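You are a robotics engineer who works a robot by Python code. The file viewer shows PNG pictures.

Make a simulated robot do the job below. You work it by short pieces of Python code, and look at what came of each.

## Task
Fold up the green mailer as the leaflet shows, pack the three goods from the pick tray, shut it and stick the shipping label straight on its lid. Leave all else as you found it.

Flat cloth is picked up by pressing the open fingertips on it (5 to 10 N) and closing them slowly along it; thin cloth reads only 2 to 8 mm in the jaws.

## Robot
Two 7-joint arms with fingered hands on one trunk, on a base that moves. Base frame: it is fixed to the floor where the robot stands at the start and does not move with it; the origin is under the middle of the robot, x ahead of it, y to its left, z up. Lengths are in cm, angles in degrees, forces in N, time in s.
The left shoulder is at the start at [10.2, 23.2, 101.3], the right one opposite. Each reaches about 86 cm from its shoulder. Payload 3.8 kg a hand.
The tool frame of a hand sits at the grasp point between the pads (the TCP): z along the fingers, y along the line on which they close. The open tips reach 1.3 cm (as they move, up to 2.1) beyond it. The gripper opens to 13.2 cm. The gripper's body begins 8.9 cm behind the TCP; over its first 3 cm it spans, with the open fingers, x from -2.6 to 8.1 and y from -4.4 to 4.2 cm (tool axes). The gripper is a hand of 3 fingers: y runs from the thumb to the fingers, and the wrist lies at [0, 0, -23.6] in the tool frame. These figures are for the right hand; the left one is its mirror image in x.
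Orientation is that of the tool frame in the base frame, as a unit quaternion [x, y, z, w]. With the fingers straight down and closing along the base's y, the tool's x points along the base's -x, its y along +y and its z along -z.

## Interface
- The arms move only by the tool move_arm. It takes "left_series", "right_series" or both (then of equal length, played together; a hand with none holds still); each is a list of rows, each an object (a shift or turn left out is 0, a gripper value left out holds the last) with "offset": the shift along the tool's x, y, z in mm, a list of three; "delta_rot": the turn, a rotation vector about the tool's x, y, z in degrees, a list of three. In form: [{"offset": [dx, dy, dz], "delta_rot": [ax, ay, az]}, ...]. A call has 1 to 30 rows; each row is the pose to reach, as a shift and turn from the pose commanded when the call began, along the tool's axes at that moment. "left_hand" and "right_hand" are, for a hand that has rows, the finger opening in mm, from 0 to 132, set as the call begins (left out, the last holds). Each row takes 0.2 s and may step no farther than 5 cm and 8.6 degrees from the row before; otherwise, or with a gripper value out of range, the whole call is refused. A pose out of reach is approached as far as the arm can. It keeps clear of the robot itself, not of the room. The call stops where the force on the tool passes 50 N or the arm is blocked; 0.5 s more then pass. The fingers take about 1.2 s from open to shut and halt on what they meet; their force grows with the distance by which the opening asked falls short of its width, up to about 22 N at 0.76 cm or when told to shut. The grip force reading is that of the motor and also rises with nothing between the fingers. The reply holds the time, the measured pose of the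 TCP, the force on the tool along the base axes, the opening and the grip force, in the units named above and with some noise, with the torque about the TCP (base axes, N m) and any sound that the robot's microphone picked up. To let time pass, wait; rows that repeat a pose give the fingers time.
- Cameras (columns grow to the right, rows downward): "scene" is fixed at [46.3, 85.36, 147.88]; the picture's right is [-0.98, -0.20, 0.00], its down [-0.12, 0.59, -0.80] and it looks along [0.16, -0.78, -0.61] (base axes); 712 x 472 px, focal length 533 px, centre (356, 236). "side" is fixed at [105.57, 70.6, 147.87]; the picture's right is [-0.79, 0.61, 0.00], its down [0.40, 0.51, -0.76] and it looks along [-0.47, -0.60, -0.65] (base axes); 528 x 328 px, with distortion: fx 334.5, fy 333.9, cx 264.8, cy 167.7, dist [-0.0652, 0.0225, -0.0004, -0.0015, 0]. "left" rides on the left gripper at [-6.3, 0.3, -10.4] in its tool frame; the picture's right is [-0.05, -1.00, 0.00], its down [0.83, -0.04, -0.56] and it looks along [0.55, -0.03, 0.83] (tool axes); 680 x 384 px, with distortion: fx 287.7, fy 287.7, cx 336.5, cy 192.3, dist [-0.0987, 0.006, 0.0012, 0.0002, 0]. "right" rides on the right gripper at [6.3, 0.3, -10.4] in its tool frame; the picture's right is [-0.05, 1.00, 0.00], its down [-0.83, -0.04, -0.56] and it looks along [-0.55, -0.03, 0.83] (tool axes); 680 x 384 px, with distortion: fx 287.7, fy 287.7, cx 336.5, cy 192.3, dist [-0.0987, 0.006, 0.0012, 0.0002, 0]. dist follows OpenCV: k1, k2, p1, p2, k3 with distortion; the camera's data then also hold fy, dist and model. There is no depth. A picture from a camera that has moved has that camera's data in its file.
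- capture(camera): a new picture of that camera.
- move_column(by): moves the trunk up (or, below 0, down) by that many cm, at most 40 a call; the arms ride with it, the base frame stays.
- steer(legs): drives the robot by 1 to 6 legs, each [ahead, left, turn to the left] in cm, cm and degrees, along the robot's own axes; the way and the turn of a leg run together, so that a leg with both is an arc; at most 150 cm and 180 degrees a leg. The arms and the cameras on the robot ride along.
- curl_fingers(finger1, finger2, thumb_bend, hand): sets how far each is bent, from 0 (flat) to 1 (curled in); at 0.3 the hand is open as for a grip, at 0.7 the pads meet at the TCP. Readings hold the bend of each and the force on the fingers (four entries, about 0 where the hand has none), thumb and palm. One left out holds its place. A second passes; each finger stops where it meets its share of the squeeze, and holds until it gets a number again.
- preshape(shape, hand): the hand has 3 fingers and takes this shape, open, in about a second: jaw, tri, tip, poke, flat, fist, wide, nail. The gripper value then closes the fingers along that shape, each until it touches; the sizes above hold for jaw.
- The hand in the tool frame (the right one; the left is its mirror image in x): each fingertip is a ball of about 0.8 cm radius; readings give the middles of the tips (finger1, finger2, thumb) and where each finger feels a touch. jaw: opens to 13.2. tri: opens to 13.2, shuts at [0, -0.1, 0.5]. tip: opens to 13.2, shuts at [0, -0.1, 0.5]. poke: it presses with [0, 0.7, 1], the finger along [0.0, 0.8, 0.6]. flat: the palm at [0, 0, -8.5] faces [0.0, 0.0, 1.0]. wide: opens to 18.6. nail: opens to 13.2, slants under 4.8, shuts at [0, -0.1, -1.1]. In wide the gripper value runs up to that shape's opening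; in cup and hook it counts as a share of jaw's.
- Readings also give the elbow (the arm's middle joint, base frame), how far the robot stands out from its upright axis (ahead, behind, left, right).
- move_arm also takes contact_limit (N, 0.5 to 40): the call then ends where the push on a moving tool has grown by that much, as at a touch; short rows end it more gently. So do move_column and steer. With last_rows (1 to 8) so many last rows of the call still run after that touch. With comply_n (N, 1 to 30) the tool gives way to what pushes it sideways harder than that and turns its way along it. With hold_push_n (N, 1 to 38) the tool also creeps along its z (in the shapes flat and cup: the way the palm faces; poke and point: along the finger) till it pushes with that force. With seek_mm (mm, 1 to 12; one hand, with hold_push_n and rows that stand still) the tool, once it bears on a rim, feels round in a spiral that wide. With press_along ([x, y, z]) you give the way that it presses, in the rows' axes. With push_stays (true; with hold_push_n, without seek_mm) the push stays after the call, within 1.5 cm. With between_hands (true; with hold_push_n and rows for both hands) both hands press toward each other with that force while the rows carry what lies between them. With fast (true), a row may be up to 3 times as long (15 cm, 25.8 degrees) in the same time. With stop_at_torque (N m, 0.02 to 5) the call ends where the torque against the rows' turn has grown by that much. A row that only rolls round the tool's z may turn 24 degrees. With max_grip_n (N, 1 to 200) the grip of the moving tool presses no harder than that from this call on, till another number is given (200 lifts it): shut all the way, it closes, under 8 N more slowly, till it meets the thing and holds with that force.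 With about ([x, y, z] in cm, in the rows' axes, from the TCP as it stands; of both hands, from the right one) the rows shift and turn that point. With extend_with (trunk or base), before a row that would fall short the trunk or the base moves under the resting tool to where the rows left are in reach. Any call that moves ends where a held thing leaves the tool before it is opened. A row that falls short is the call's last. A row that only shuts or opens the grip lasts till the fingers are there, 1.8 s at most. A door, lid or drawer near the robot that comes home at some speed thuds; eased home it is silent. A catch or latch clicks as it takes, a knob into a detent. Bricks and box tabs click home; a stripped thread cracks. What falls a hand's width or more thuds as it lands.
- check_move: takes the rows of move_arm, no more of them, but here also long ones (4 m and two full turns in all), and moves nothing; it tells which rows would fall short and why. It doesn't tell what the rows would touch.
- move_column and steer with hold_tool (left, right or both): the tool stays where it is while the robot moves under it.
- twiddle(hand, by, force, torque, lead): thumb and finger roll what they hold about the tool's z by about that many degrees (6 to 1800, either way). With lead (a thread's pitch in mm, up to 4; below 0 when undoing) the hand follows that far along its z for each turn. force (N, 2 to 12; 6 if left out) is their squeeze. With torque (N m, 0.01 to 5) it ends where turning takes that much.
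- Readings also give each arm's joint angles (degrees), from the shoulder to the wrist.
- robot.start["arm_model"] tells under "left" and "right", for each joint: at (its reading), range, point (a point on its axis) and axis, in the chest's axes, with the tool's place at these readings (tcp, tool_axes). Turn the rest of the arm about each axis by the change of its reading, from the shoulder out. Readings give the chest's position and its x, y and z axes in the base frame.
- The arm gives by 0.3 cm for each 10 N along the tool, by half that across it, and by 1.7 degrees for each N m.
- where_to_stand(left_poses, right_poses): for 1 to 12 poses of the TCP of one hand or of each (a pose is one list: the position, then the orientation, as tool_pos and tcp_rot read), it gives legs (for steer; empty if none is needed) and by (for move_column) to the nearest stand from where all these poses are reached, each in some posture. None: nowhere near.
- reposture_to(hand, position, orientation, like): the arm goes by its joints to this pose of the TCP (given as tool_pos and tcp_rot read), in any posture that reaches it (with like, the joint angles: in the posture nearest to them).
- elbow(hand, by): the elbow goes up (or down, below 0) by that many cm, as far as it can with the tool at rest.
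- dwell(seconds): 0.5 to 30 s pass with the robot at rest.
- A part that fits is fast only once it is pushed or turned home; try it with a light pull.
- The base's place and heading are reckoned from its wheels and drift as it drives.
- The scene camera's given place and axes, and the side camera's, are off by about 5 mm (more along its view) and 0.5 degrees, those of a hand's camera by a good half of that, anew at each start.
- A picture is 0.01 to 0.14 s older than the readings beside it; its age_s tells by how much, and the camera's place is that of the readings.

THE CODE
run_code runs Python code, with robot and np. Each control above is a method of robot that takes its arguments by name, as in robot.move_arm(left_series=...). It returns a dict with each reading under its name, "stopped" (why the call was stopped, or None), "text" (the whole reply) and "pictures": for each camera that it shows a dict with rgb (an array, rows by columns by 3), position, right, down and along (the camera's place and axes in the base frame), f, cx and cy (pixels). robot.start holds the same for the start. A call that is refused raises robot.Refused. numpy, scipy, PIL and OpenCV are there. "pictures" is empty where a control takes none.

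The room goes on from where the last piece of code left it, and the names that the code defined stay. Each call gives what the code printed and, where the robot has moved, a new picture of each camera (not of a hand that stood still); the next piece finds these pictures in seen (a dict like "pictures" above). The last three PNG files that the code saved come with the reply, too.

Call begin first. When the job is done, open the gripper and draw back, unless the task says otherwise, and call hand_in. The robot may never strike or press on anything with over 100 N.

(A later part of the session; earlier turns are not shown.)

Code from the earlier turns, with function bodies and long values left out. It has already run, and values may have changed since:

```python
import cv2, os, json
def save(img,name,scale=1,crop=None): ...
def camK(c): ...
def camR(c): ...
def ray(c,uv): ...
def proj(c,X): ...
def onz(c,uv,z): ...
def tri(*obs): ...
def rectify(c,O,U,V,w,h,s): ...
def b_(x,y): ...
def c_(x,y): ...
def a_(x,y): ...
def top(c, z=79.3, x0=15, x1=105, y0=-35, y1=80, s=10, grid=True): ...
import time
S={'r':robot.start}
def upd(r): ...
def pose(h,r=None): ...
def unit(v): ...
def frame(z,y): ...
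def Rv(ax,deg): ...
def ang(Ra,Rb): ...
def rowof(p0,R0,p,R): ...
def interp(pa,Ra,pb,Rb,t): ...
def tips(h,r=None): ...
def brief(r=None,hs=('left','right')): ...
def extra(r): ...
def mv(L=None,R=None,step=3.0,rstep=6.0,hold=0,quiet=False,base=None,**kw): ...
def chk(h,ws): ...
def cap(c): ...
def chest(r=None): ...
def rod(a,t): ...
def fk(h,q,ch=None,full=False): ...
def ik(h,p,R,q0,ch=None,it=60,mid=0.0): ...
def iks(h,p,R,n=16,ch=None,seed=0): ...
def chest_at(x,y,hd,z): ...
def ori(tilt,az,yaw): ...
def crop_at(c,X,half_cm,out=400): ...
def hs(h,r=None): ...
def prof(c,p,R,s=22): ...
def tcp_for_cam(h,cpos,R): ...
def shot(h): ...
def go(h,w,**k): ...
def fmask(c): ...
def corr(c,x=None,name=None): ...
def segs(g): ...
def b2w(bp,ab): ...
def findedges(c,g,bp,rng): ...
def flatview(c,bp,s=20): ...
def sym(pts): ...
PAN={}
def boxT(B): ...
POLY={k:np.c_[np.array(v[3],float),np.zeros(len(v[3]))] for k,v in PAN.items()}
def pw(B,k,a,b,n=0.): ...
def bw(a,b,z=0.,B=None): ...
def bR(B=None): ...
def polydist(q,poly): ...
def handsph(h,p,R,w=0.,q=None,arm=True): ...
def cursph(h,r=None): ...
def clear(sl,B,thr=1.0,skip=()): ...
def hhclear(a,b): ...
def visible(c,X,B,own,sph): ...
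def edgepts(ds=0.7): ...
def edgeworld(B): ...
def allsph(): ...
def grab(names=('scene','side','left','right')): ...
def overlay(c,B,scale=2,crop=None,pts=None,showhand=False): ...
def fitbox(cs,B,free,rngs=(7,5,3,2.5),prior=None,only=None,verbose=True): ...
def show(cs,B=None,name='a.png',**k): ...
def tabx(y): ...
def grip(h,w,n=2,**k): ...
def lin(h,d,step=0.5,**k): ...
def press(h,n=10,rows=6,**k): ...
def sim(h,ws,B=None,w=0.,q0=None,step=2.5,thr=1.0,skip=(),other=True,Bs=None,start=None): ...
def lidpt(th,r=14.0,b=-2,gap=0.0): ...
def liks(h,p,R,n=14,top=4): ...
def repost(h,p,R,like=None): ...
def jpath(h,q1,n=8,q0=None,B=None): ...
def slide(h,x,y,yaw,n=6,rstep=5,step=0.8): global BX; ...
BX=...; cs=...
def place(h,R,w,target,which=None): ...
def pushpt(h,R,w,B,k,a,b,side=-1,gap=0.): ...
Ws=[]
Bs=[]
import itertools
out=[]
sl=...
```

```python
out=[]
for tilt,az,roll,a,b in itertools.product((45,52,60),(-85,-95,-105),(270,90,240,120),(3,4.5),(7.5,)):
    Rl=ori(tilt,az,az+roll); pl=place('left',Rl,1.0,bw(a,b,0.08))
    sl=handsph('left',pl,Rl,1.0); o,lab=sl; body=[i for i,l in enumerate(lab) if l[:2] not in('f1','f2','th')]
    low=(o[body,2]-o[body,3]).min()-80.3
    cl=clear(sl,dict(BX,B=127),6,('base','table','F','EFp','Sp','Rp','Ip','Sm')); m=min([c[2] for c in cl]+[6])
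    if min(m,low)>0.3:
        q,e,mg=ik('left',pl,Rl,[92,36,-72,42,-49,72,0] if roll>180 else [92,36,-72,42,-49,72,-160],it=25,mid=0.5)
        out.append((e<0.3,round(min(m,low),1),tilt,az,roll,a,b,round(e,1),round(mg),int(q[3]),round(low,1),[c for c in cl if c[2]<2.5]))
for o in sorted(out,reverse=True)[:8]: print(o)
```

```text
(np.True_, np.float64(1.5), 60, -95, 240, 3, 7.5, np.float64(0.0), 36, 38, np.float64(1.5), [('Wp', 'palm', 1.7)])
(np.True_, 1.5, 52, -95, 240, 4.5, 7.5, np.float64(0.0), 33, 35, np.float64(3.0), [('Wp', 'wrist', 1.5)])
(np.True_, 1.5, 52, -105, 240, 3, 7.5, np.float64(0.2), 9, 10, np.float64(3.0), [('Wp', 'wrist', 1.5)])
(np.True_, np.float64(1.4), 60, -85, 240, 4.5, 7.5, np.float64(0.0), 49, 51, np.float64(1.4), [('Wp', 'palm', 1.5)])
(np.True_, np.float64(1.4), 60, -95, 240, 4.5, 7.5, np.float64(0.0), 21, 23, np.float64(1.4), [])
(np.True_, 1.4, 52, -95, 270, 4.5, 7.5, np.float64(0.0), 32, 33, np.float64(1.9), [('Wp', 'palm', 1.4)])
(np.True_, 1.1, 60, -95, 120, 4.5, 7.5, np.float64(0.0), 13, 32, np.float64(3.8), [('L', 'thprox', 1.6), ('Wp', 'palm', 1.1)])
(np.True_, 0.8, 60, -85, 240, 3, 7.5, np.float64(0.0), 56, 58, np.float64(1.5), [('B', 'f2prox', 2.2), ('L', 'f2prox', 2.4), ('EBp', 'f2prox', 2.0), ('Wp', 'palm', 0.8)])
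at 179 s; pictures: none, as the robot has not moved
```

```python
def pressdown(h,n=12,rows=5,approach=1.5):
    p,R=pose(h)
    if approach:
        r=go(h,(p-[0,0,approach+0.6],R),step=0.3,contact_limit=3,quiet=True) if False else upd(robot.move_arm(**{h+'_series':[rowof(p,R,p-[0,0,d],R) for d in np.arange(0.3,approach+0.9,0.3)]},contact_limit=3))
    p,R=pose(h)
    r=upd(robot.move_arm(**{h+'_series':[{}]*rows},hold_push_n=n,push_stays=True,press_along=[float(a) for a in R.T@[0,0,-1]]))
    print(h,'pressing: tips z',tips(h)[:,2],'F',r.get(h+'_mean force'),'ff',r[h+'_finger forces'],r['stopped']); return r
lin('left',[0,0,5],step=2,quiet=True)
Rl=ori(52,-95,-95+255); pl=place('left',Rl,0.8,bw(4.3,7.5,0.08))
mv(L=[(pl+[0,0,6],Rl),(pl+[0,0,1.2],Rl)],left_hand=8,hold=2,quiet=True)
pressdown('left',14); hs('left')
Ws=[];Bs=[]
for t,tl,az in ((29,100,58),(37,98,56),(45,95,55),(60,90,50),(70,88,48),(80,85,45),(90,80,42),(100,75,40),(108,72,38),(115,68,35),(121,65,35),(126,62,35)):
    Bt=dict(BX,B=t,L=3); R_=ori(tl,az,az+90); Ws.append((pushpt('right',R_,0.5,Bt,'L',-18.5,0),R_)); Bs.append(Bt)
pre=[(np.array([34,0,81.]),Ws[0][1]),(Ws[0][0]+[-2,0,-2],Ws[0][1])]
sim('right',pre,w=0.5,thr=2)
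print([(t,clear(cursph('left'),dict(BX,B=t),2.0,('base','table'))) for t in (115,126)])
```

```text
left pressing: tips z [81.18 82.87 82.53] F [-2.88, 0.86, 10.97] ff [15.8, 0.0, 0.0, 0.0, 0.0, 0.1] None
left jaw w 0.93 bend [0.69, 0.68, 0.67] tips [[-1.2, 1.1, 0.3], [1.17, 1.22, 0.47], [-0.01, -1.39, 0.42]] ff [15.8, 0.0, 0.0, 0.0, 0.0, 0.1] g 0.0 {'left_mean force': [-2.88, 0.86, 10.97], 'left_still pressing with': 14, 'left_touch': [[-1.62, 0.88, 1.3], None, None], 'right_mean force': [-0.09, 0.05, -0.32], "left joints allow a turn about the tool's z of": [150.0, -200.0]} None
0 [34.  0. 81.] err 0.0 margin 43 [ -8  49  -6 100 -12  57 -41] {} 
1 [37.2 24.8 82.2] err 0.0 margin 31 [ 10  32 -31 112 -26  21 -44] {} 
[(115, [('F', 'thtip', 2.0), ('Sp', 'f1mid', 0.9)]), (126, [('F', 'thtip', 2.0), ('Wp', 'palm', 1.7), ('Sp', 'f1mid', 0.9)])]
at 187 s; pictures: scene, left, side
```

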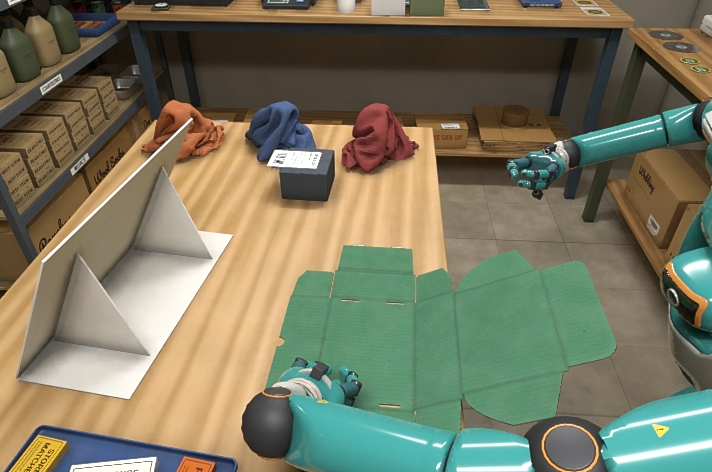

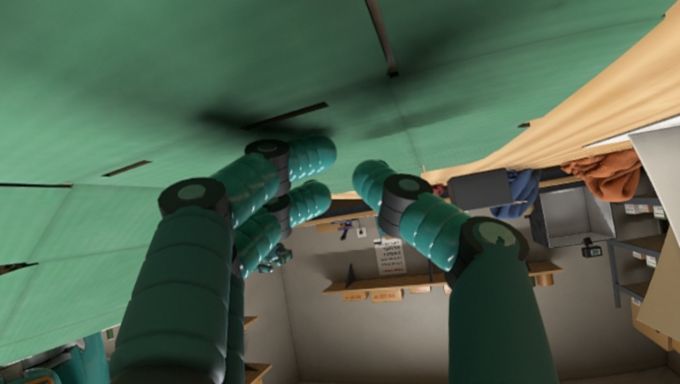

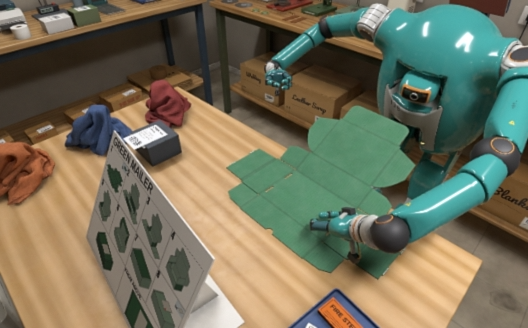

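```python
pressdown('left',18,approach=0)
go('right',pre,step=3,quiet=True)
go('right',Ws[:8],step=1.0,hold=2,quiet=True); brief()
cs=grab(('scene','side')); BX=fitbox(cs,dict(BX,B=99,L=4),['x','y','yaw','B','L','T'],rngs=(10,7,4,2.5)); show(cs)
```

```text
left pressing: tips z [81.14 83.01 82.67] F [-4.22, 2.59, 17.98] ff [18.5, 0.0, 0.0, 0.1, 0.0, 0.0] None
t 196.7 stopped: None {}
  left [61.05 34.99 82.56] z [-0.07 -0.79 -0.61] y [-0.95  0.25 -0.21] F [0.3, 1.0, 18.1] w 0.9 g 0.0 ff [17.9, 0.1, 0.0, 0.1, 0.0, 0.0]
  right [49.26 26.72 91.11] z [ 0.74  0.62 -0.26] y [-0.65  0.76  0.  ] F [-0.8, 0.1, 0.4] w 0.42 g 0.0 ff [0.0, 0.1, 0.0, 0.0, 2.0, 0.0]
{'x': 57.0, 'y': 26.7, 'yaw': 6.8, 'B': 93.4, 'L': 13.8, 'T': -4.1} [('scene', 324, 0.24), ('side', 453, 0.2)]
at 197 s; pictures: scene, right, side, a.png
```

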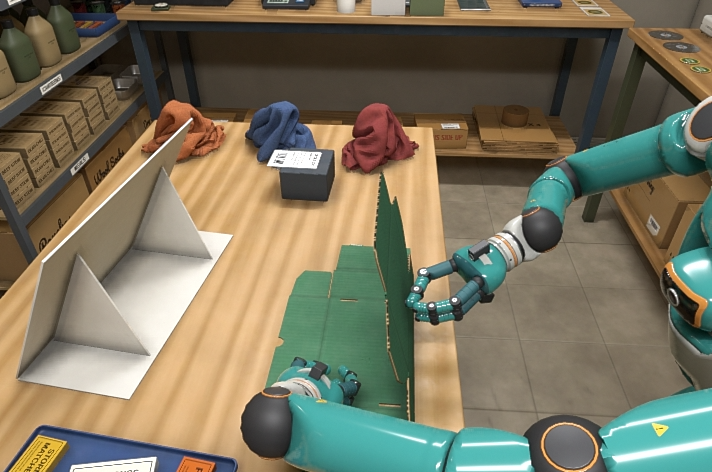

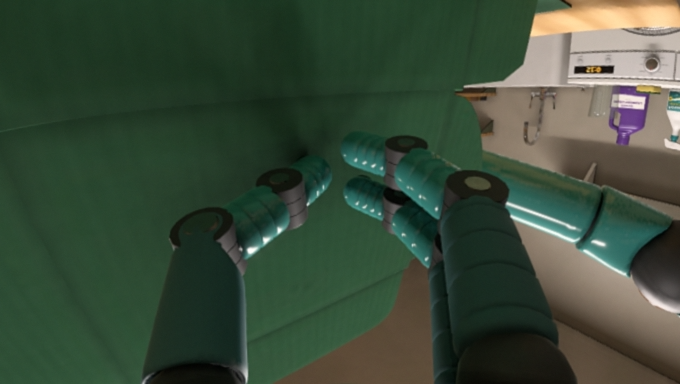

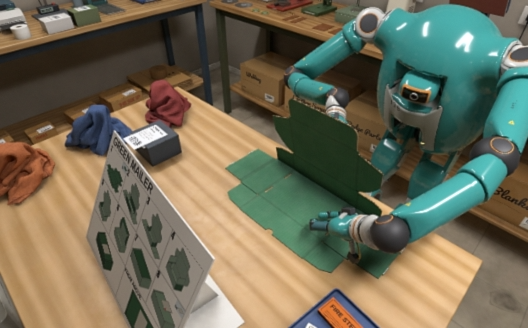

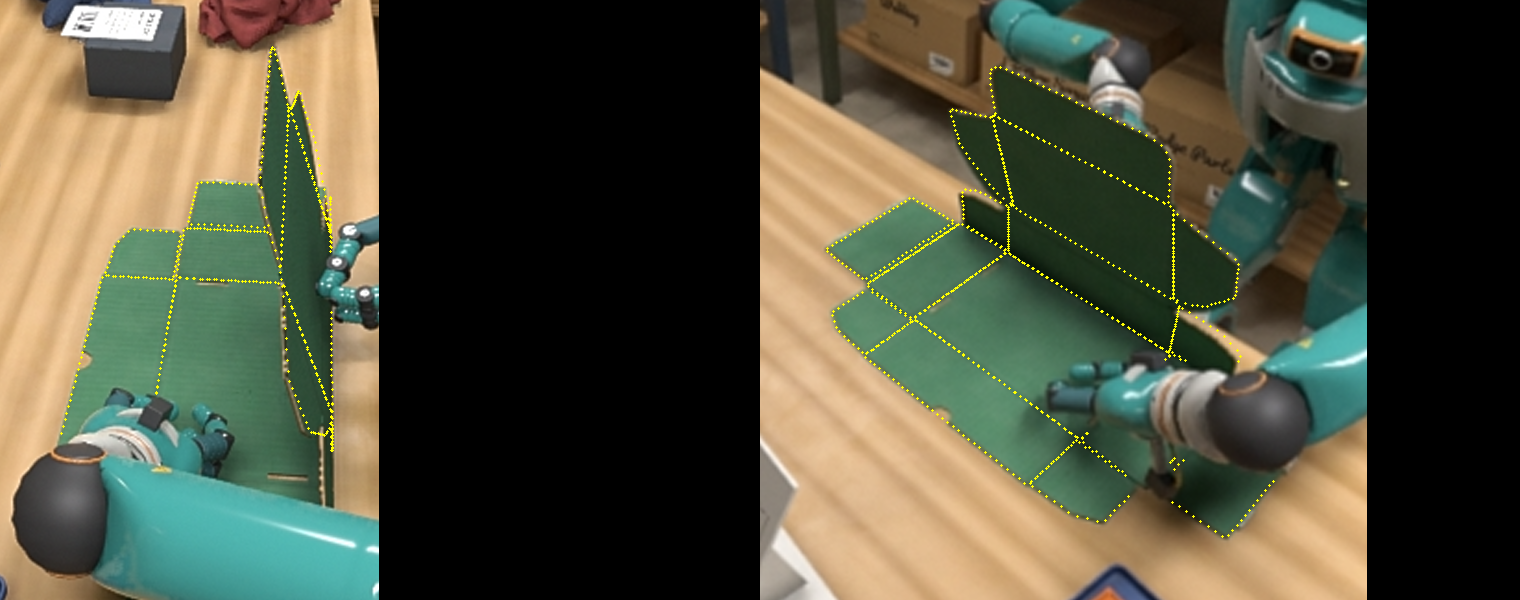

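```python
def arcW(h,k,a,b,angs,Rs,w=0.5,B=None,side=-1,gap=0.):
    B=B or BX; Ws=[];Bs=[]
    for i,t in enumerate(angs):
        Bt=dict(B,**{k:t}); R_=Rs[i] if isinstance(Rs,list) else Rs; Ws.append((pushpt(h,R_,w,Bt,k,a,b,side,gap),R_)); Bs.append(Bt)
    return Ws,Bs
R1=ori(68,25,115)
Ws,Bs=arcW('right','B',-13.9,1,[70,80,90,100,110,117,123],R1,B=dict(BX,L=3))
sim('right',Ws,Bs=Bs,w=0.5,thr=1.2)
```

```text
0 [45.6 26.2 85.4] err 0.0 margin 12 [ 40  32 -50 131 -17 -70 -37] {'B': ('f2tip', 0.0), 'L': ('f2tip', 0.3)} 
1 [46.7 26.3 85.9] err 0.0 margin 14 [ 41  32 -49 130 -15 -69 -37] {'B': ('thtip', 0.0), 'L': ('f2tip', 0.3)} 
2 [47.7 26.4 86.1] err 0.0 margin 15 [ 42  32 -48 129 -14 -69 -38] {'B': ('thtip', -0.0), 'L': ('f2tip', 0.5)} 
3 [48.6 27.6 86.7] err 0.0 margin 17 [ 44  30 -48 127 -13 -70 -38] {'B': ('thtip', -0.0), 'L': ('f2tip', 0.5)} 
4 [49.7 27.7 86.6] err 0.0 margin 19 [ 45  29 -47 125 -12 -68 -39] {'B': ('thtip', -0.0), 'L': ('f2tip', 0.6)} 
5 [50.4 27.8 86.4] err 0.0 margin 20 [ 46  29 -46 123 -11 -67 -39] {'B': ('thtip', 0.0), 'L': ('thtip', 0.7)} 
6 [51.6 27.  86.8] err 0.0 margin 21 [ 46  31 -45 123  -9 -66 -39] {'B': ('thtip', 0.0), 'L': ('thtip', 0.2)}
at 197 s; pictures: none, as the robot has not moved
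```

```python
Ws,Bs=arcW('right','B',-13.6,1,[70,85,100,110,117,123],R1,B=dict(BX,L=3))
go('right',[(Ws[0][0]+[-1,0,3],R1),Ws[0]],step=1.5,quiet=True)
go('right',Ws[1:],step=0.5,hold=3,quiet=True); brief()
cs=grab(('scene','side')); BX=fitbox(cs,dict(BX,B=121,L=3,T=0),['x','y','yaw','B','L','T'],rngs=(12,8,4,2.5)); show(cs,name='b.png')
go('right',Ws[:3][::-1],step=0.6,hold=3,quiet=True)
cs=grab(('scene','side')); BX=fitbox(cs,dict(BX,B=88,L=2,T=0),['x','y','yaw','B','L','T'],rngs=(14,10,6,4,2.5)); show(cs)
```

```text
t 202.5 stopped: None {}
  left [61.08 35.01 82.59] z [-0.06 -0.79 -0.61] y [-0.95  0.24 -0.21] F [-1.3, 1.9, 17.8] w 0.85 g 0.1 ff [17.9, 0.0, 0.0, 0.1, 0.0, 0.1]
  right [51.19 27.4  86.8 ] z [ 0.84  0.39 -0.38] y [-0.42  0.91  0.  ] F [-4.0, 1.7, 1.6] w 0.38 g 0.0 ff [0.0, 0.0, 0.0, 0.0, 3.2, 0.0]
{'x': 57.0, 'y': 26.7, 'yaw': 6.6, 'B': 132.1, 'L': -13.7, 'T': 10.0} [('scene', 214, 0.21), ('side', 489, 0.21)]
{'x': 57.0, 'y': 26.8, 'yaw': 6.5, 'B': 93.5, 'L': -14.2, 'T': 15.2} [('scene', 369, 0.13), ('side', 372, 0.18)]
at 206 s; pictures: scene, right, side, b.png, a.png
```

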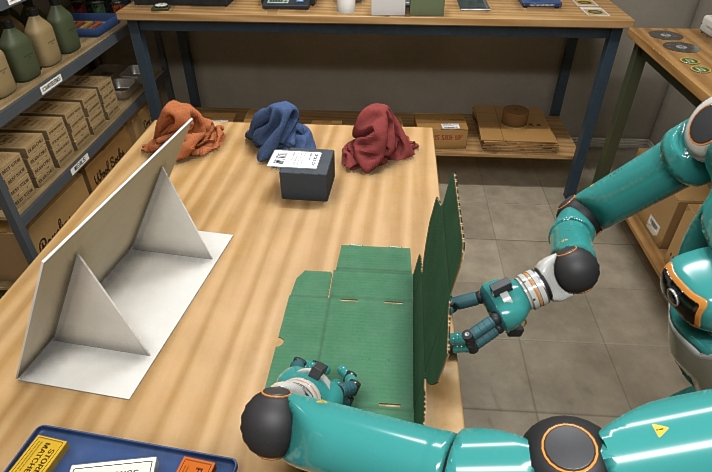

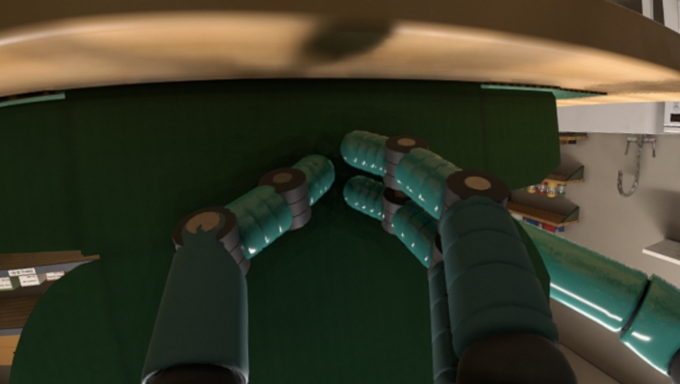

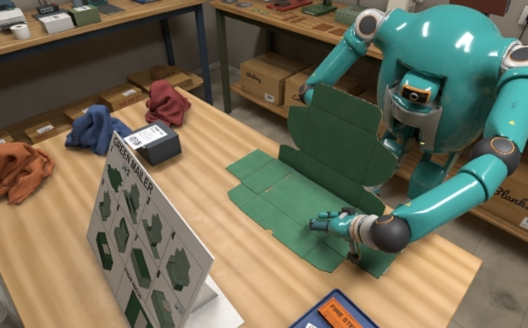

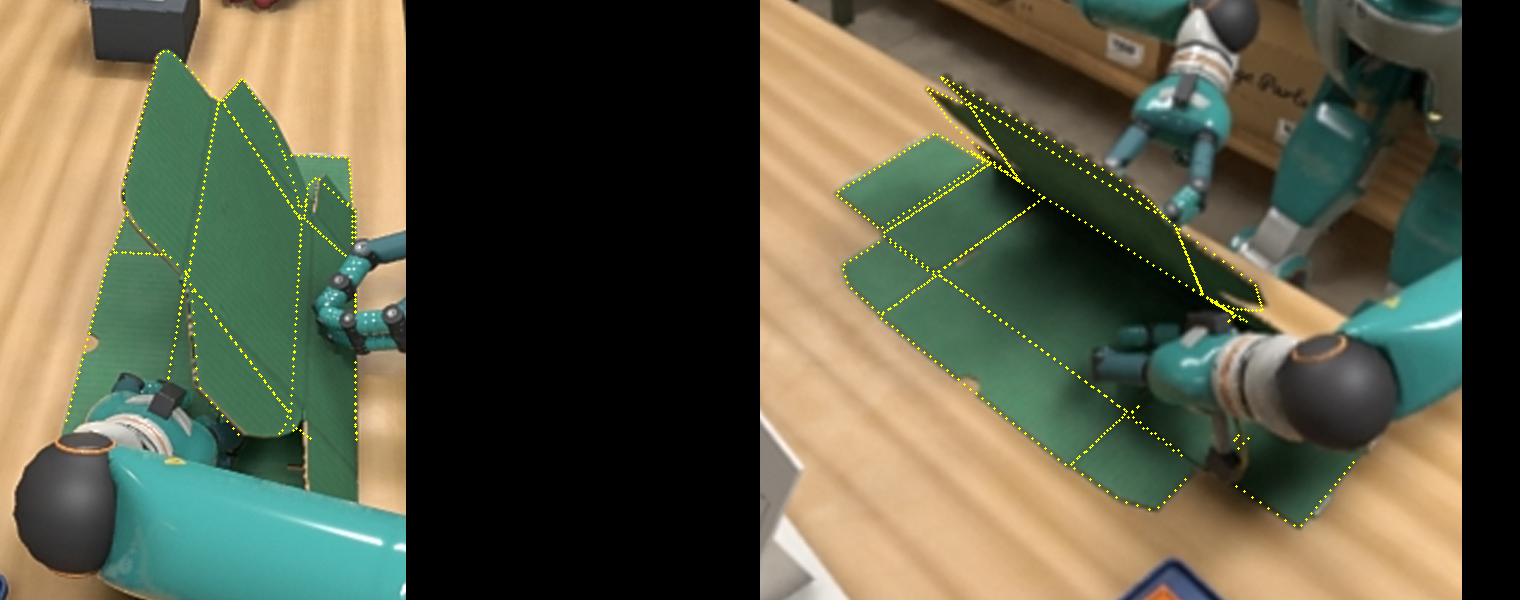

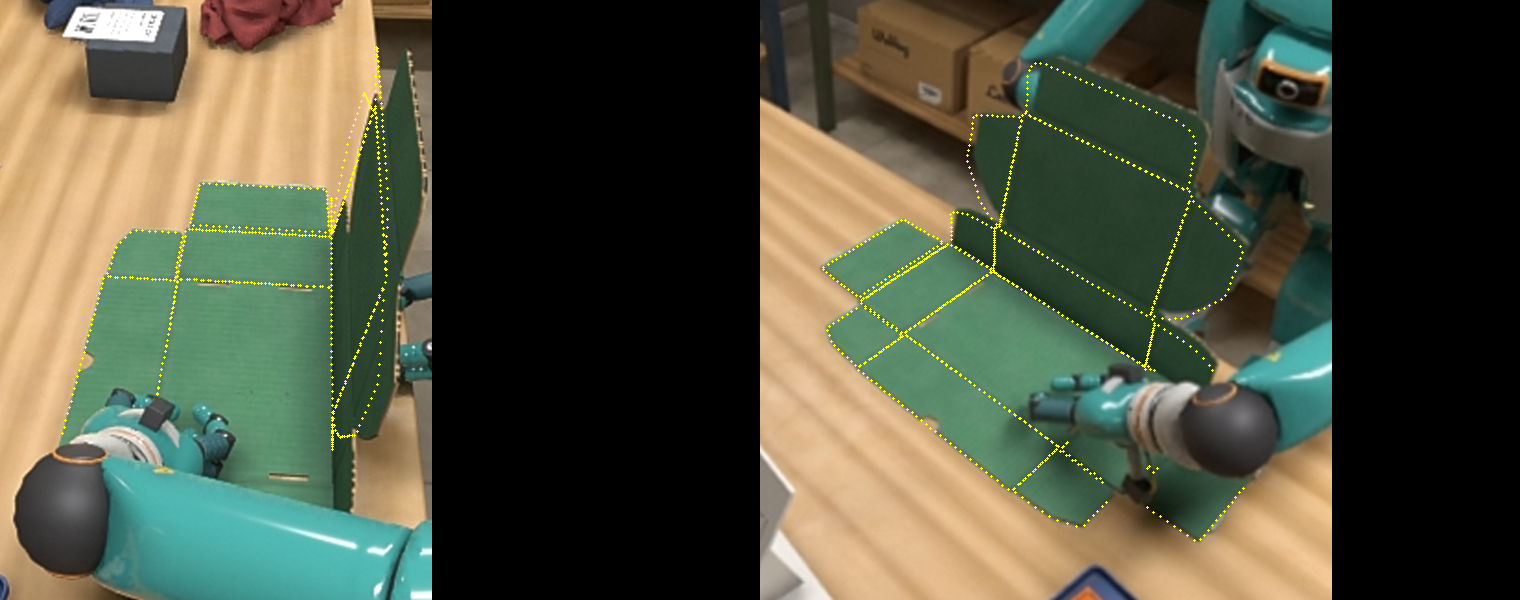

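```python
def densepoly(poly,n=3):
    return np.vstack([poly[i]+(poly[(i+1)%len(poly)]-poly[i])*t for i in range(len(poly)) for t in np.arange(n)/n])
DP={k:densepoly(v,4) for k,v in POLY.items()}
def greenmap(c):
    if 'gm' in c: return c['gm']
    im=cv2.GaussianBlur(c['rgb'].astype(np.float32),(0,0),0.6); R_,G_,B_=im[...,0],im[...,1],im[...,2]
    gr=(G_-R_)/(G_+8); gb=(G_-B_)/(G_+8)
    m=np.where((gr>0.12)&(gb>0.10),1.,np.where(gr>0.12,0.,-1.)).astype(np.float32)
    if c.get('sph') is not None:
        a=np.zeros(m.shape,np.uint8)
        for s in c['sph']:
            u,w=proj(c,s[:3])[0]; d=(s[:3]-c['position'])@c['along']
            if u>-2000 and d>s[3]+2: cv2.circle(a,(int(u),int(w)),int(s[3]*1.12*c['f']/d)+1,1,-1)
        m[a>0]=np.minimum(np.maximum(m[a>0],0),0.3)
    c['gm']=m; return m
def silscore(cs,B):
    T=boxT(B); tot=0
    for c in cs:
        m=greenmap(c); a=np.zeros(m.shape,np.uint8)
        for k in PAN:
            uv=proj(c,DP[k]@T[k][0].T+T[k][1]); uv=uv[uv[:,0]>-5e3]
            if len(uv)>2: cv2.fillPoly(a,[np.round(uv*8).astype(np.int32)],1,shift=3)
        d=np.linalg.norm(np.array([B['x'],B['y'],B['z']])-c['position'])
        tot+=m[a>0].sum()*min(d/c['f'],0.2)**2
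    return tot
def silfit(cs,B,free,steps=(8,4,2,1)):
    B=dict(B); best=silscore(cs,B); sc_=lambda k:0.12 if k in('x','y','z') else (0.35 if k in('yaw','rx','ry') else 1.)
    moves=[{k:sc_(k)} for k in free]+[{k:1,PAN[k][0]:-f} for k in free if k in PAN and PAN[k][0] in free and np.allclose(PAN[k][2],PAN[PAN[k][0]][2]) for f in (0.6,1)]
    for st in steps:
        for it in range(12):
            imp=False
            for mvv in moves:
                for sg in (1,-1):
                    Bn=dict(B,**{k:B[k]+sg*st*v for k,v in mvv.items()}); s=silscore(cs,Bn)
                    if s>best+0.15: best=s;B=Bn;imp=True;break
            if not imp: break
    return B
def fit(cs,B,free,sfree=None,**k):
    B=silfit(cs,B,sfree or free); print(' sil',{a:round(B[a],1) for a in (sfree or free)})
    return fitbox(cs,B,free,rngs=(4,3,2.5),**k)
t0=time.time(); BX=fit(cs,dict(BX,B=85,L=0,T=0),['x','y','yaw','B','L','T']); print(time.time()-t0); show(cs); brief()
```

```text
sil {'x': 56.7, 'y': 26.7, 'yaw': 6.5, 'B': 84.0, 'L': -1, 'T': -1.0}
{'x': 57.0, 'y': 26.8, 'yaw': 6.6, 'B': 81.6, 'L': 0.2, 'T': 1.4} [('scene', 362, 0.18), ('side', 471, 0.18)]
1.8318524360656738
t 205.6 stopped: None {}
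  left [60.98 35.13 82.64] z [-0.07 -0.79 -0.61] y [-0.95  0.24 -0.21] F [-0.2, 1.4, 17.9] w 0.86 g 0.1 ff [17.9, 0.1, 0.0, 0.0, 0.0, 0.0]
  right [45.93 25.94 84.91] z [ 0.84  0.39 -0.38] y [-0.42  0.91 -0.  ] F [0.3, -0.4, -0.2] w 0.29 g 0.1 ff [0.1, 0.0, 0.1, 0.0, 0.1, 0.0]
at 206 s; pictures: a.png
```

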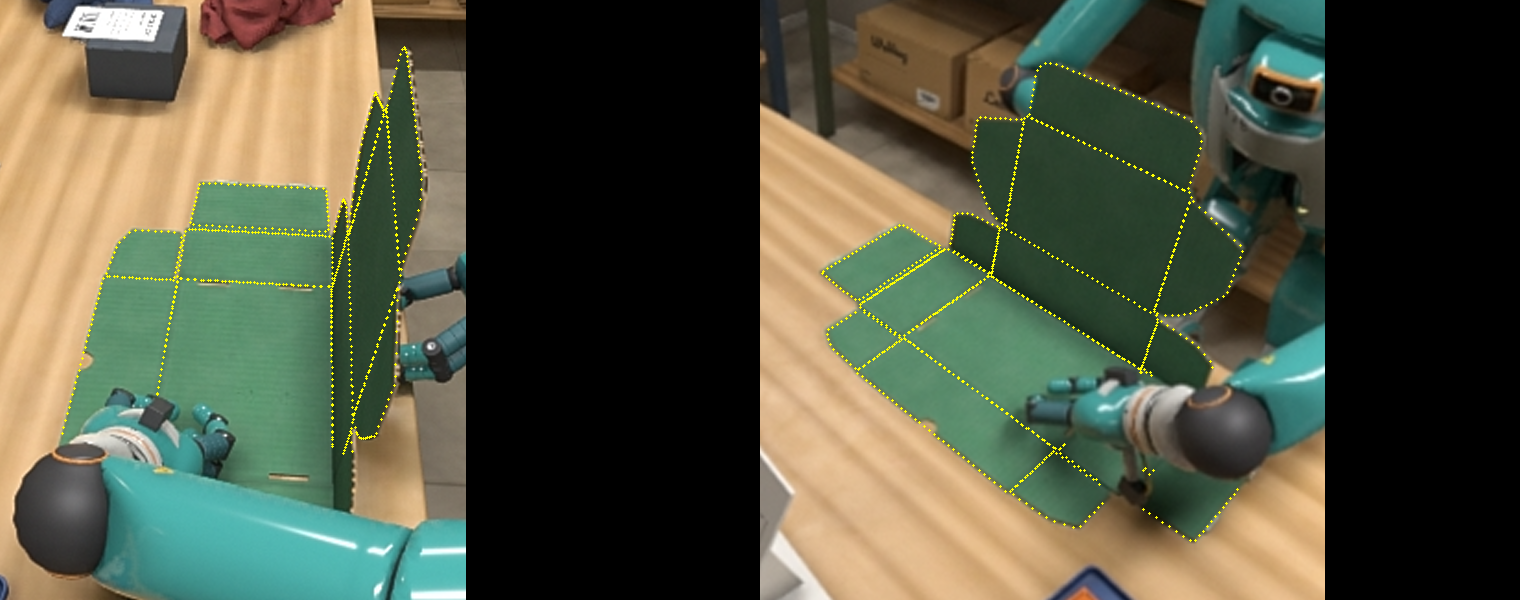

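```python
Ws,Bs=arcW('right','B',-13.6,1,[70,85,100,110,117,123,128],R1,B=dict(BX,L=3))
go('right',Ws[1:],step=0.6,hold=3,quiet=True); brief(hs=('right',))
cs=grab(('scene','side')); B1=fit(cs,dict(BX,B=127,L=2,T=0),['B','L'])
r=upd(robot.dwell(seconds=4)); print(r['right_mean force'],r['right_finger forces'])
go('right',Ws[:4][::-1],step=0.6,hold=3,quiet=True)
cs=grab(('scene','side')); BX=fit(cs,dict(BX,B=88,L=0,T=0),['x','y','yaw','B','L','T'],['B','L'])
upd(robot.dwell(seconds=10))
cs=grab(('scene','side')); BX=fit(cs,BX,['x','y','yaw','B','L','T'],['B','L'])
```

```text
t 209.3 stopped: None {}
  right [51.84 27.19 86.54] z [ 0.84  0.4  -0.37] y [-0.43  0.9  -0.  ] F [-2.2, 1.0, 0.6] w 0.39 g 0.0 ff [0.0, 0.1, 0.1, 0.0, 3.1, 0.0]
 sil {'B': 128.0, 'L': 3}
{'B': 125.5, 'L': 5.5} [('scene', 232, 0.34), ('side', 658, 0.47)]
[-1.76, 0.35, 1.85] [0.0, 0.0, 0.0, 0.0, 1.9, 0.1]
 sil {'B': 107.0, 'L': -5.0}
{'x': 57.0, 'y': 26.8, 'yaw': 6.5, 'B': 104.5, 'L': -1.1, 'T': 0.1} [('scene', 339, 0.23), ('side', 458, 0.2)]
 sil {'B': 105.7, 'L': -3.1}
{'x': 57.0, 'y': 26.8, 'yaw': 6.5, 'B': 104.3, 'L': -0.9, 'T': 0.4} [('scene', 343, 0.21), ('side', 464, 0.19)]
at 227 s; pictures: scene, right, side
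```

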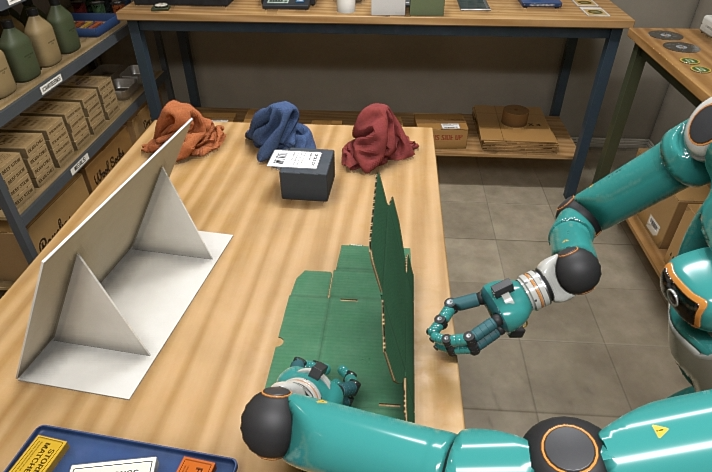

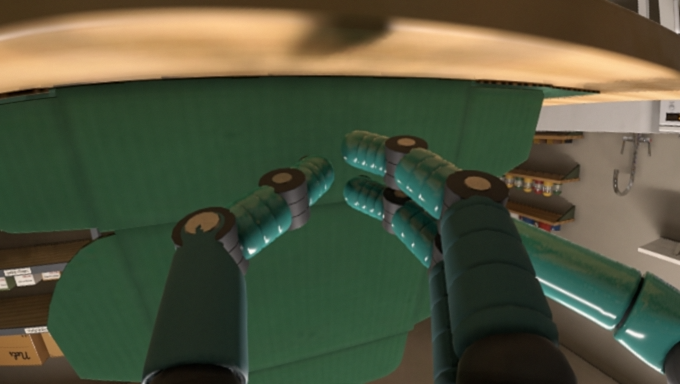

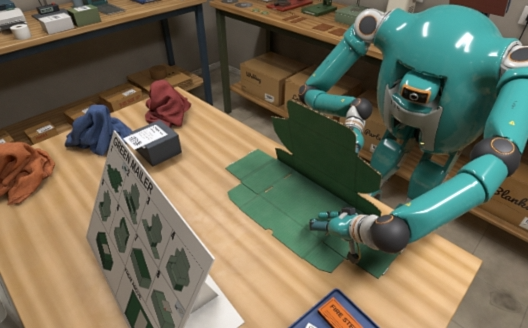

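```python
go('right',[(np.array([40,20,88.]),R1),(np.array([36,-8,94.]),ori(85,40,130))],step=3,quiet=True)
pl,Rl=pose('left')
Rg=ori(0,0,BX['yaw']); pg=pw(BX,'T',-34.6,0)+[0,0,0.5]; print(pg)
W=[(pl+[0,0,3],Rl),(pl+[4,14,14],ori(35,-95,130)),(np.array([60,48,114.]),ori(10,-95,70)),(pg+[0,6,8],Rg),(pg+[0,0,6],Rg),(pg,Rg)]
q=sim('left',W,w=3.0,thr=2.5)
q=sim('left',[(np.array([52,23,108.]),ori(0,0,a)) for a in (6,66,126,187)],q0=q,start=W[-1],skip=list(PAN))
print(chk('left',W))
```

```text
[ 55.78  26.65 106.92]
0 [61.  35.2 85.7] err 0.0 margin 36 [ 90  40 -68  41 -44  74 -16] {'base': ('f1tip', 1.3), 'Sp': ('f1mid', 1.9), 'table': ('f1tip', 1.6)} 
1 [65.  49.2 96.7] err 1.6 margin 4 [109  36 -76   6 -53  99 -56] {} 
2 [ 60.  48. 114.] err 1.4 margin 6 [131  45 -88  33 -63 106 -93] {} 
3 [ 55.8  32.6 114.9] err 0.0 margin 8 [ 138   33  -89   45  -63  105 -134] {} 
4 [ 55.8  26.6 112.9] err 0.0 margin 11 [ 138   24  -89   37  -62  103 -132] {} 
5 [ 55.8  26.6 106.9] err 0.0 margin 14 [ 133   28  -90   50  -64   96 -126] {'T': ('f2tip', 0.9)} 
0 [ 52.  23. 108.] err 0.0 margin 19 [ 136   27  -88   57  -63   95 -118] {} 
1 [ 52.  23. 108.] err 0.0 margin 20 [138  27 -93  57 -59  93 -60] {} 
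2 [ 52.  23. 108.] err 0.0 margin 22 [139  27 -94  57 -57  92   0] {} 
3 [ 52.  23. 108.] err 0.0 margin 22 [139  27 -95  57 -57  92  61] {} 
left hand would fall short: row 2, 3 (row 2: the arm is stretched; short by 4.6 cm and 9.0 degrees; another posture of the arm reaches the last pose; with extend_with the robot looks for a place from which the rows are in reach)
left fingertips at the last pose, as now bent (base frame): [[57.1, 25.3, 105.1], [56.8, 27.7, 105.2], [54.4, 26.2, 105.3]]
at 228 s; pictures: scene, right, side
```

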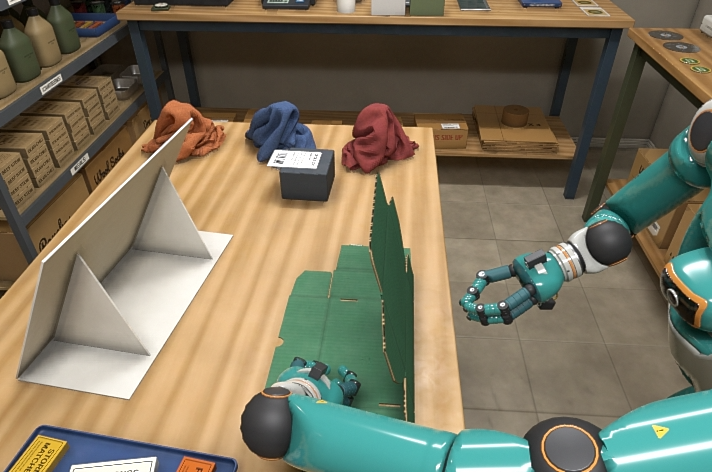

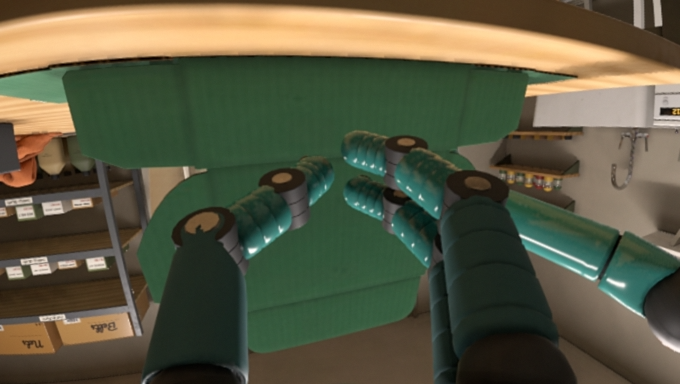

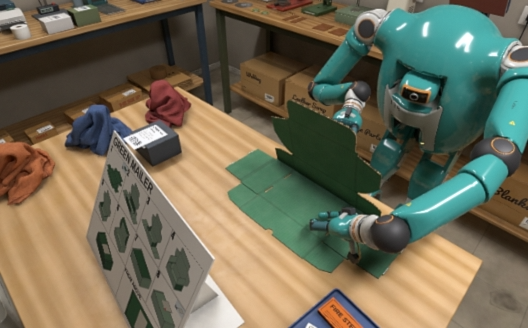

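```python
print(S['r']['text'])
```

```text
t: 228.2
left_tool_pos: [60.96, 35.16, 82.66]
left_tcp_rot: [-0.512, 0.736, -0.34, -0.282]
left_force: [-1.1, 2.2, 19.1]
left_still pressing with: 18
left_ft_torque: [0.04, 0.11, -0.01]
left_width: 0.82
left_grip_force: 0.1
left_shape: jaw
left_bend: [0.68, 0.68, 0.67]
left_finger forces: [19.0, 0.1, 0.1, 0.1, 0.1, 0.0]
left_fingertips: [[-1.25, 1.22, 0.61], [1.17, 1.22, 0.47], [-0.01, -1.39, 0.42]]
left_touch: [[-1.59, 1.1, 1.45], -, -]
left_joint angles: [88.8, 36.0, -67.4, 35.2, -44.2, 74.8, -20.3]
left_elbow: [33.79, 58.13, 103.89]
right_tool_pos: [41.21, 21.17, 87.44]
right_tcp_rot: [-0.179, 0.808, 0.12, 0.548]
right_force: [-0.4, -0.4, 0.4]
right_ft_torque: [-0.02, -0.01, -0.01]
right_width: 0.37
right_grip_force: 0.1
right_shape: jaw
right_bend: [0.69, 0.69, 0.69]
right_finger forces: [0.1, 0.1, 0.0, 0.0, 0.0, 0.0]
right_fingertips: [[1.21, 0.99, 0.48], [-1.14, 0.97, 0.47], [-0.07, -1.1, 0.4]]
right_joint angles: [26.8, 34.0, -42.6, 144.0, -16.4, -70.1, -46.0]
right_elbow: [12.22, -13.5, 83.86]
right hand out of reach, approached as far as the arm can: row 4 (row 4: joint 4 at its end (1 is at the shoulder); short by 1.8 cm and 0.0 degrees)
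right joints allow a turn about the tool's z of: [100.0, -130.0]
trunk travel left (down, up): [-42.1, 6.1]
robot x, y, heading: [-1.62, 25.14, 3.0]
stands out: [69.7, 28.0, 37.3, 46.8]
chest position: [0.69, 25.11, 112.3]
chest axes: [[0.9338, 0.0494, -0.3543], [-0.0528, 0.9986, 0.0], [0.3538, 0.0187, 0.9351]]
at 228 s; pictures: none, as the robot has not moved
```

```python
_mv0=mv
class Halt(Exception): pass
def mv(L=None,R=None,step=3.0,rstep=6.0,hold=0,quiet=True,base=None,ok=False,**kw):
    W={h:(w if isinstance(w,list) else [w]) for h,w in (('left',L),('right',R)) if w is not None}
    n=len(next(iter(W.values())))
    cur={h:(base[h] if base and h in base else pose(h)) for h in W}
    start=dict(cur); seq={h:[] for h in W}
    for i in range(n):
        k=1
        for h in W:
            k=max(k,int(np.ceil(np.linalg.norm(np.array(W[h][i][0])-cur[h][0])/step-1e-6)),int(np.ceil(ang(cur[h][1],W[h][i][1])/rstep-1e-6)))
        for h in W:
            seq[h]+=[interp(*cur[h],*W[h][i],(j+1)/k) for j in range(k)]; cur[h]=(np.array(W[h][i][0],float),W[h][i][1])
    for h in W: seq[h]+=[seq[h][-1]]*hold
    N=len(seq[h]); i=0; bad=None
    while i<N:
        a={h+'_series':[rowof(*start[h],*q) for q in seq[h][i:i+30]] for h in W}
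        r=upd(robot.move_arm(**a,**kw))
        e={k:v for k,v in extra(r).items() if not any(s in k for s in ('joints allow','mean force','_touch','still pressing'))}
        if e: print('   note:',e)
        if r['stopped'] or any('out of reach' in k for k in e): bad=r['stopped'] or 'short'; break
        start={h:seq[h][min(i+30,N)-1] for h in W}; i+=30
    S['cmd']={**S.get('cmd',{}),**{h:seq[h][-1] for h in W}}
    if not quiet or bad: brief(r,tuple(W))
    if bad and not ok and 'contact_limit' not in kw: raise Halt(bad)
    return r
W2=[(np.array([42,12,88.]),ori(78,45,135)),(np.array([40,-8,92.]),ori(88,52,142))]
print(chk('right',W2)); go('right',W2)
W=[(pl+[0,0,2.5],Rl),(pl+[0,14,6],ori(55,-92,160)),(np.array([54,52,104.]),ori(30,-90,120)),(np.array([52,47,114.]),ori(12,-80,70)),(pg+[0,6,7],Rg),(pg+[0,0,6],Rg)]
q=sim('left',W,w=3.0,thr=2.5); print(chk('left',W))
```

```text
every row is in reach
right fingertips at the last pose, as now bent (base frame): [[39.5, -7.0, 90.7], [39.5, -6.9, 93.1], [41.0, -8.3, 91.9]]
0 [61.  35.2 85.2] err 0.0 margin 35 [ 90  39 -68  40 -44  74 -17] {'base': ('f1tip', 1.1), 'Sp': ('f1mid', 1.7), 'table': ('f1tip', 1.3)} 
1 [61.  49.2 88.7] err 0.0 margin 22 [ 91  46 -66  25 -39  91 -30] {} 
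2 [ 54.  52. 104.] err 0.0 margin 27 [107  73 -71  73 -54  87 -37] {} 
3 [ 52.  47. 114.] err 0.0 margin 16 [128  66 -78  75 -62  99 -70] {} 
4 [ 55.8  32.6 113.9] err 0.0 margin 10 [ 137   34  -87   48  -65  104 -132] {} 
5 [ 55.8  26.6 112.9] err 0.0 margin 11 [ 138   24  -88   37  -64  104 -132] {} 
every row is in reach
left fingertips at the last pose, as now bent (base frame): [[57.1, 25.3, 111.2], [56.8, 27.6, 111.3], [54.4, 26.2, 111.4]]
at 231 s; pictures: scene, right, side
```

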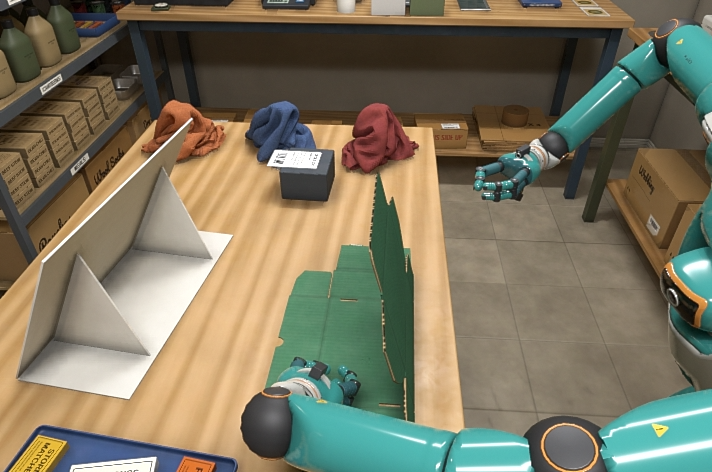

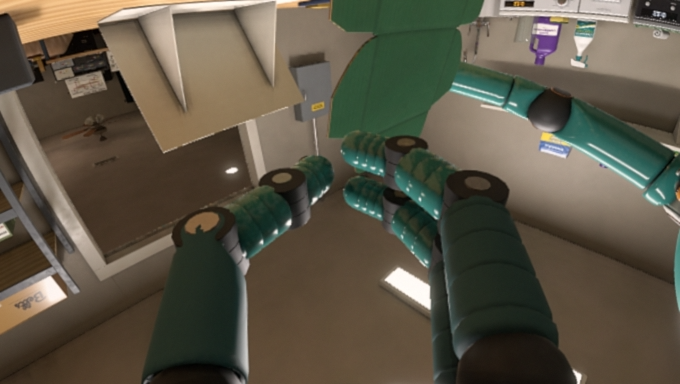

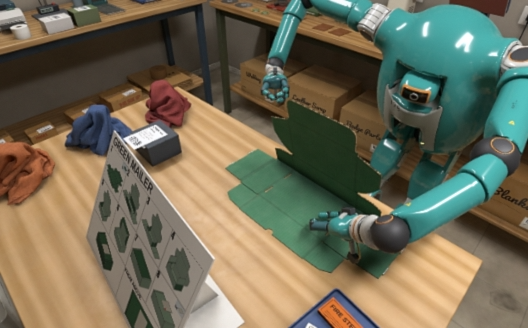

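```python
go('left',W[0],step=0.8)
go('left',W[1:],left_hand=36,hold=2)
cs=grab(('scene','side')); BX=fit(cs,BX,['x','y','yaw','B','L','T'],['B','L'])
pg=pw(BX,'T',-34.6,0)+[0,0,0.5]; print(pg)
go('left',(pg,Rg),step=1.5,hold=2); brief(hs=('left',))
r=grip('left',0,max_grip_n=15); hs('left')
```

```text
sil {'B': 107.5, 'L': -4.9}
{'x': 57.0, 'y': 26.8, 'yaw': 6.5, 'B': 104.5, 'L': -0.8, 'T': -0.3} [('scene', 460, 0.31), ('side', 516, 0.2)]
[ 55.83  26.64 106.9 ]
t 243.4 stopped: None {}
  left [ 55.71  26.56 106.97] z [ 0.  0. -1.] y [0.99 0.11 0.  ] F [-0.6, -0.9, -0.2] w 3.58 g 0.0 ff [0.0, 0.1, 0.0, 0.0, 0.1, 0.0]
left jaw w 0.01 bend [0.7, 0.7, 0.7] tips [[-1.22, 0.81, 0.48], [1.16, 0.82, 0.5], [0.07, -0.73, 0.44]] ff [6.9, 6.5, 0.0, 0.1, 13.4, 0.0] g 14.8 {'left_mean force': [0.06, -0.22, 0.14], 'left_touch': [[-1.21, 0.21, 0.4], [1.16, 0.22, 0.32], [0.05, -0.15, 0.46]], 'right_mean force': [-0.11, 0.06, 0.06], "left joints allow a turn about the tool's z of": [40.0, -310.0]} None
at 245 s; pictures: scene, left, side
```

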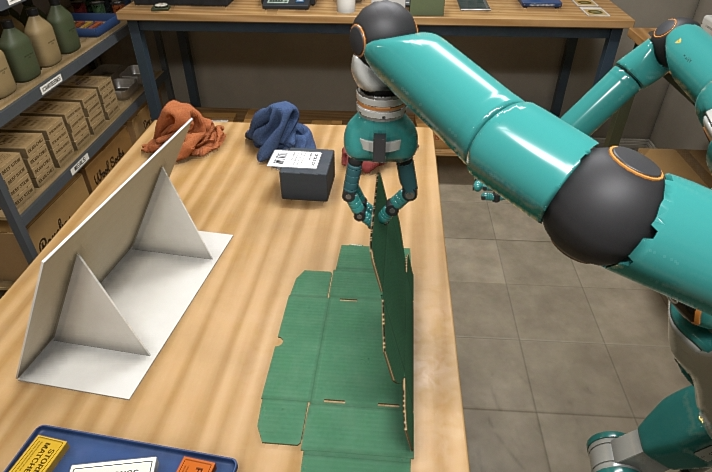

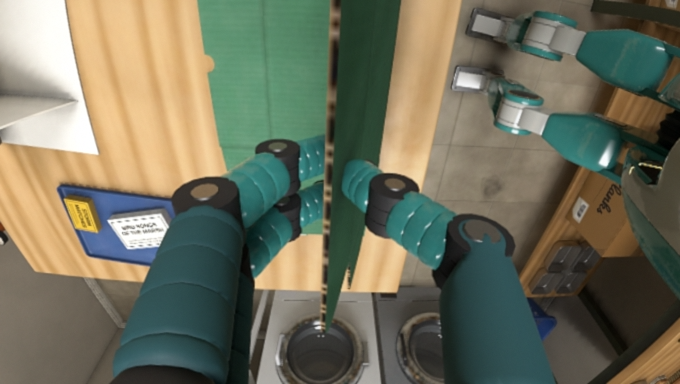

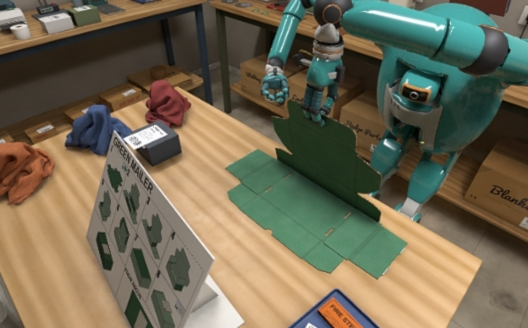

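```python
p,R=pose('left')
go('left',(p+[0,0,4],R),step=0.7,hold=3); brief(hs=('left',))
go('left',(np.array([51.8,25,p[2]+4]),R),step=0.8,hold=3)
cs=grab(('scene','side')); B1=fit(cs,dict(BX,x=53,y=25.1,z=83.8),['x','y','z','yaw','ry','B','L','Sp','Sm']); show(cs,B1)
```

```text
t 247.4 stopped: None {}
  left [ 55.88  26.43 110.86] z [ 0.  0. -1.] y [0.99 0.11 0.  ] F [-0.3, -0.3, -0.9] w 0.01 g 14.8 ff [7.0, 7.1, 0.0, 0.0, 14.1, 0.0]
 sil {'x': 55.4, 'y': 25.3, 'z': 80.6, 'yaw': 6.5, 'ry': 0.1, 'B': 95.7, 'L': -0.8, 'Sp': 4.0, 'Sm': 6.0}
{'x': 55.6, 'y': 25.5, 'z': 81.9, 'yaw': 7.1, 'ry': 6.1, 'B': 89.3, 'L': 0.5, 'Sp': 1.0, 'Sm': 1.9} [('scene', 487, 0.25), ('side', 375, 0.25)]
at 249 s; pictures: scene, left, side, a.png
```

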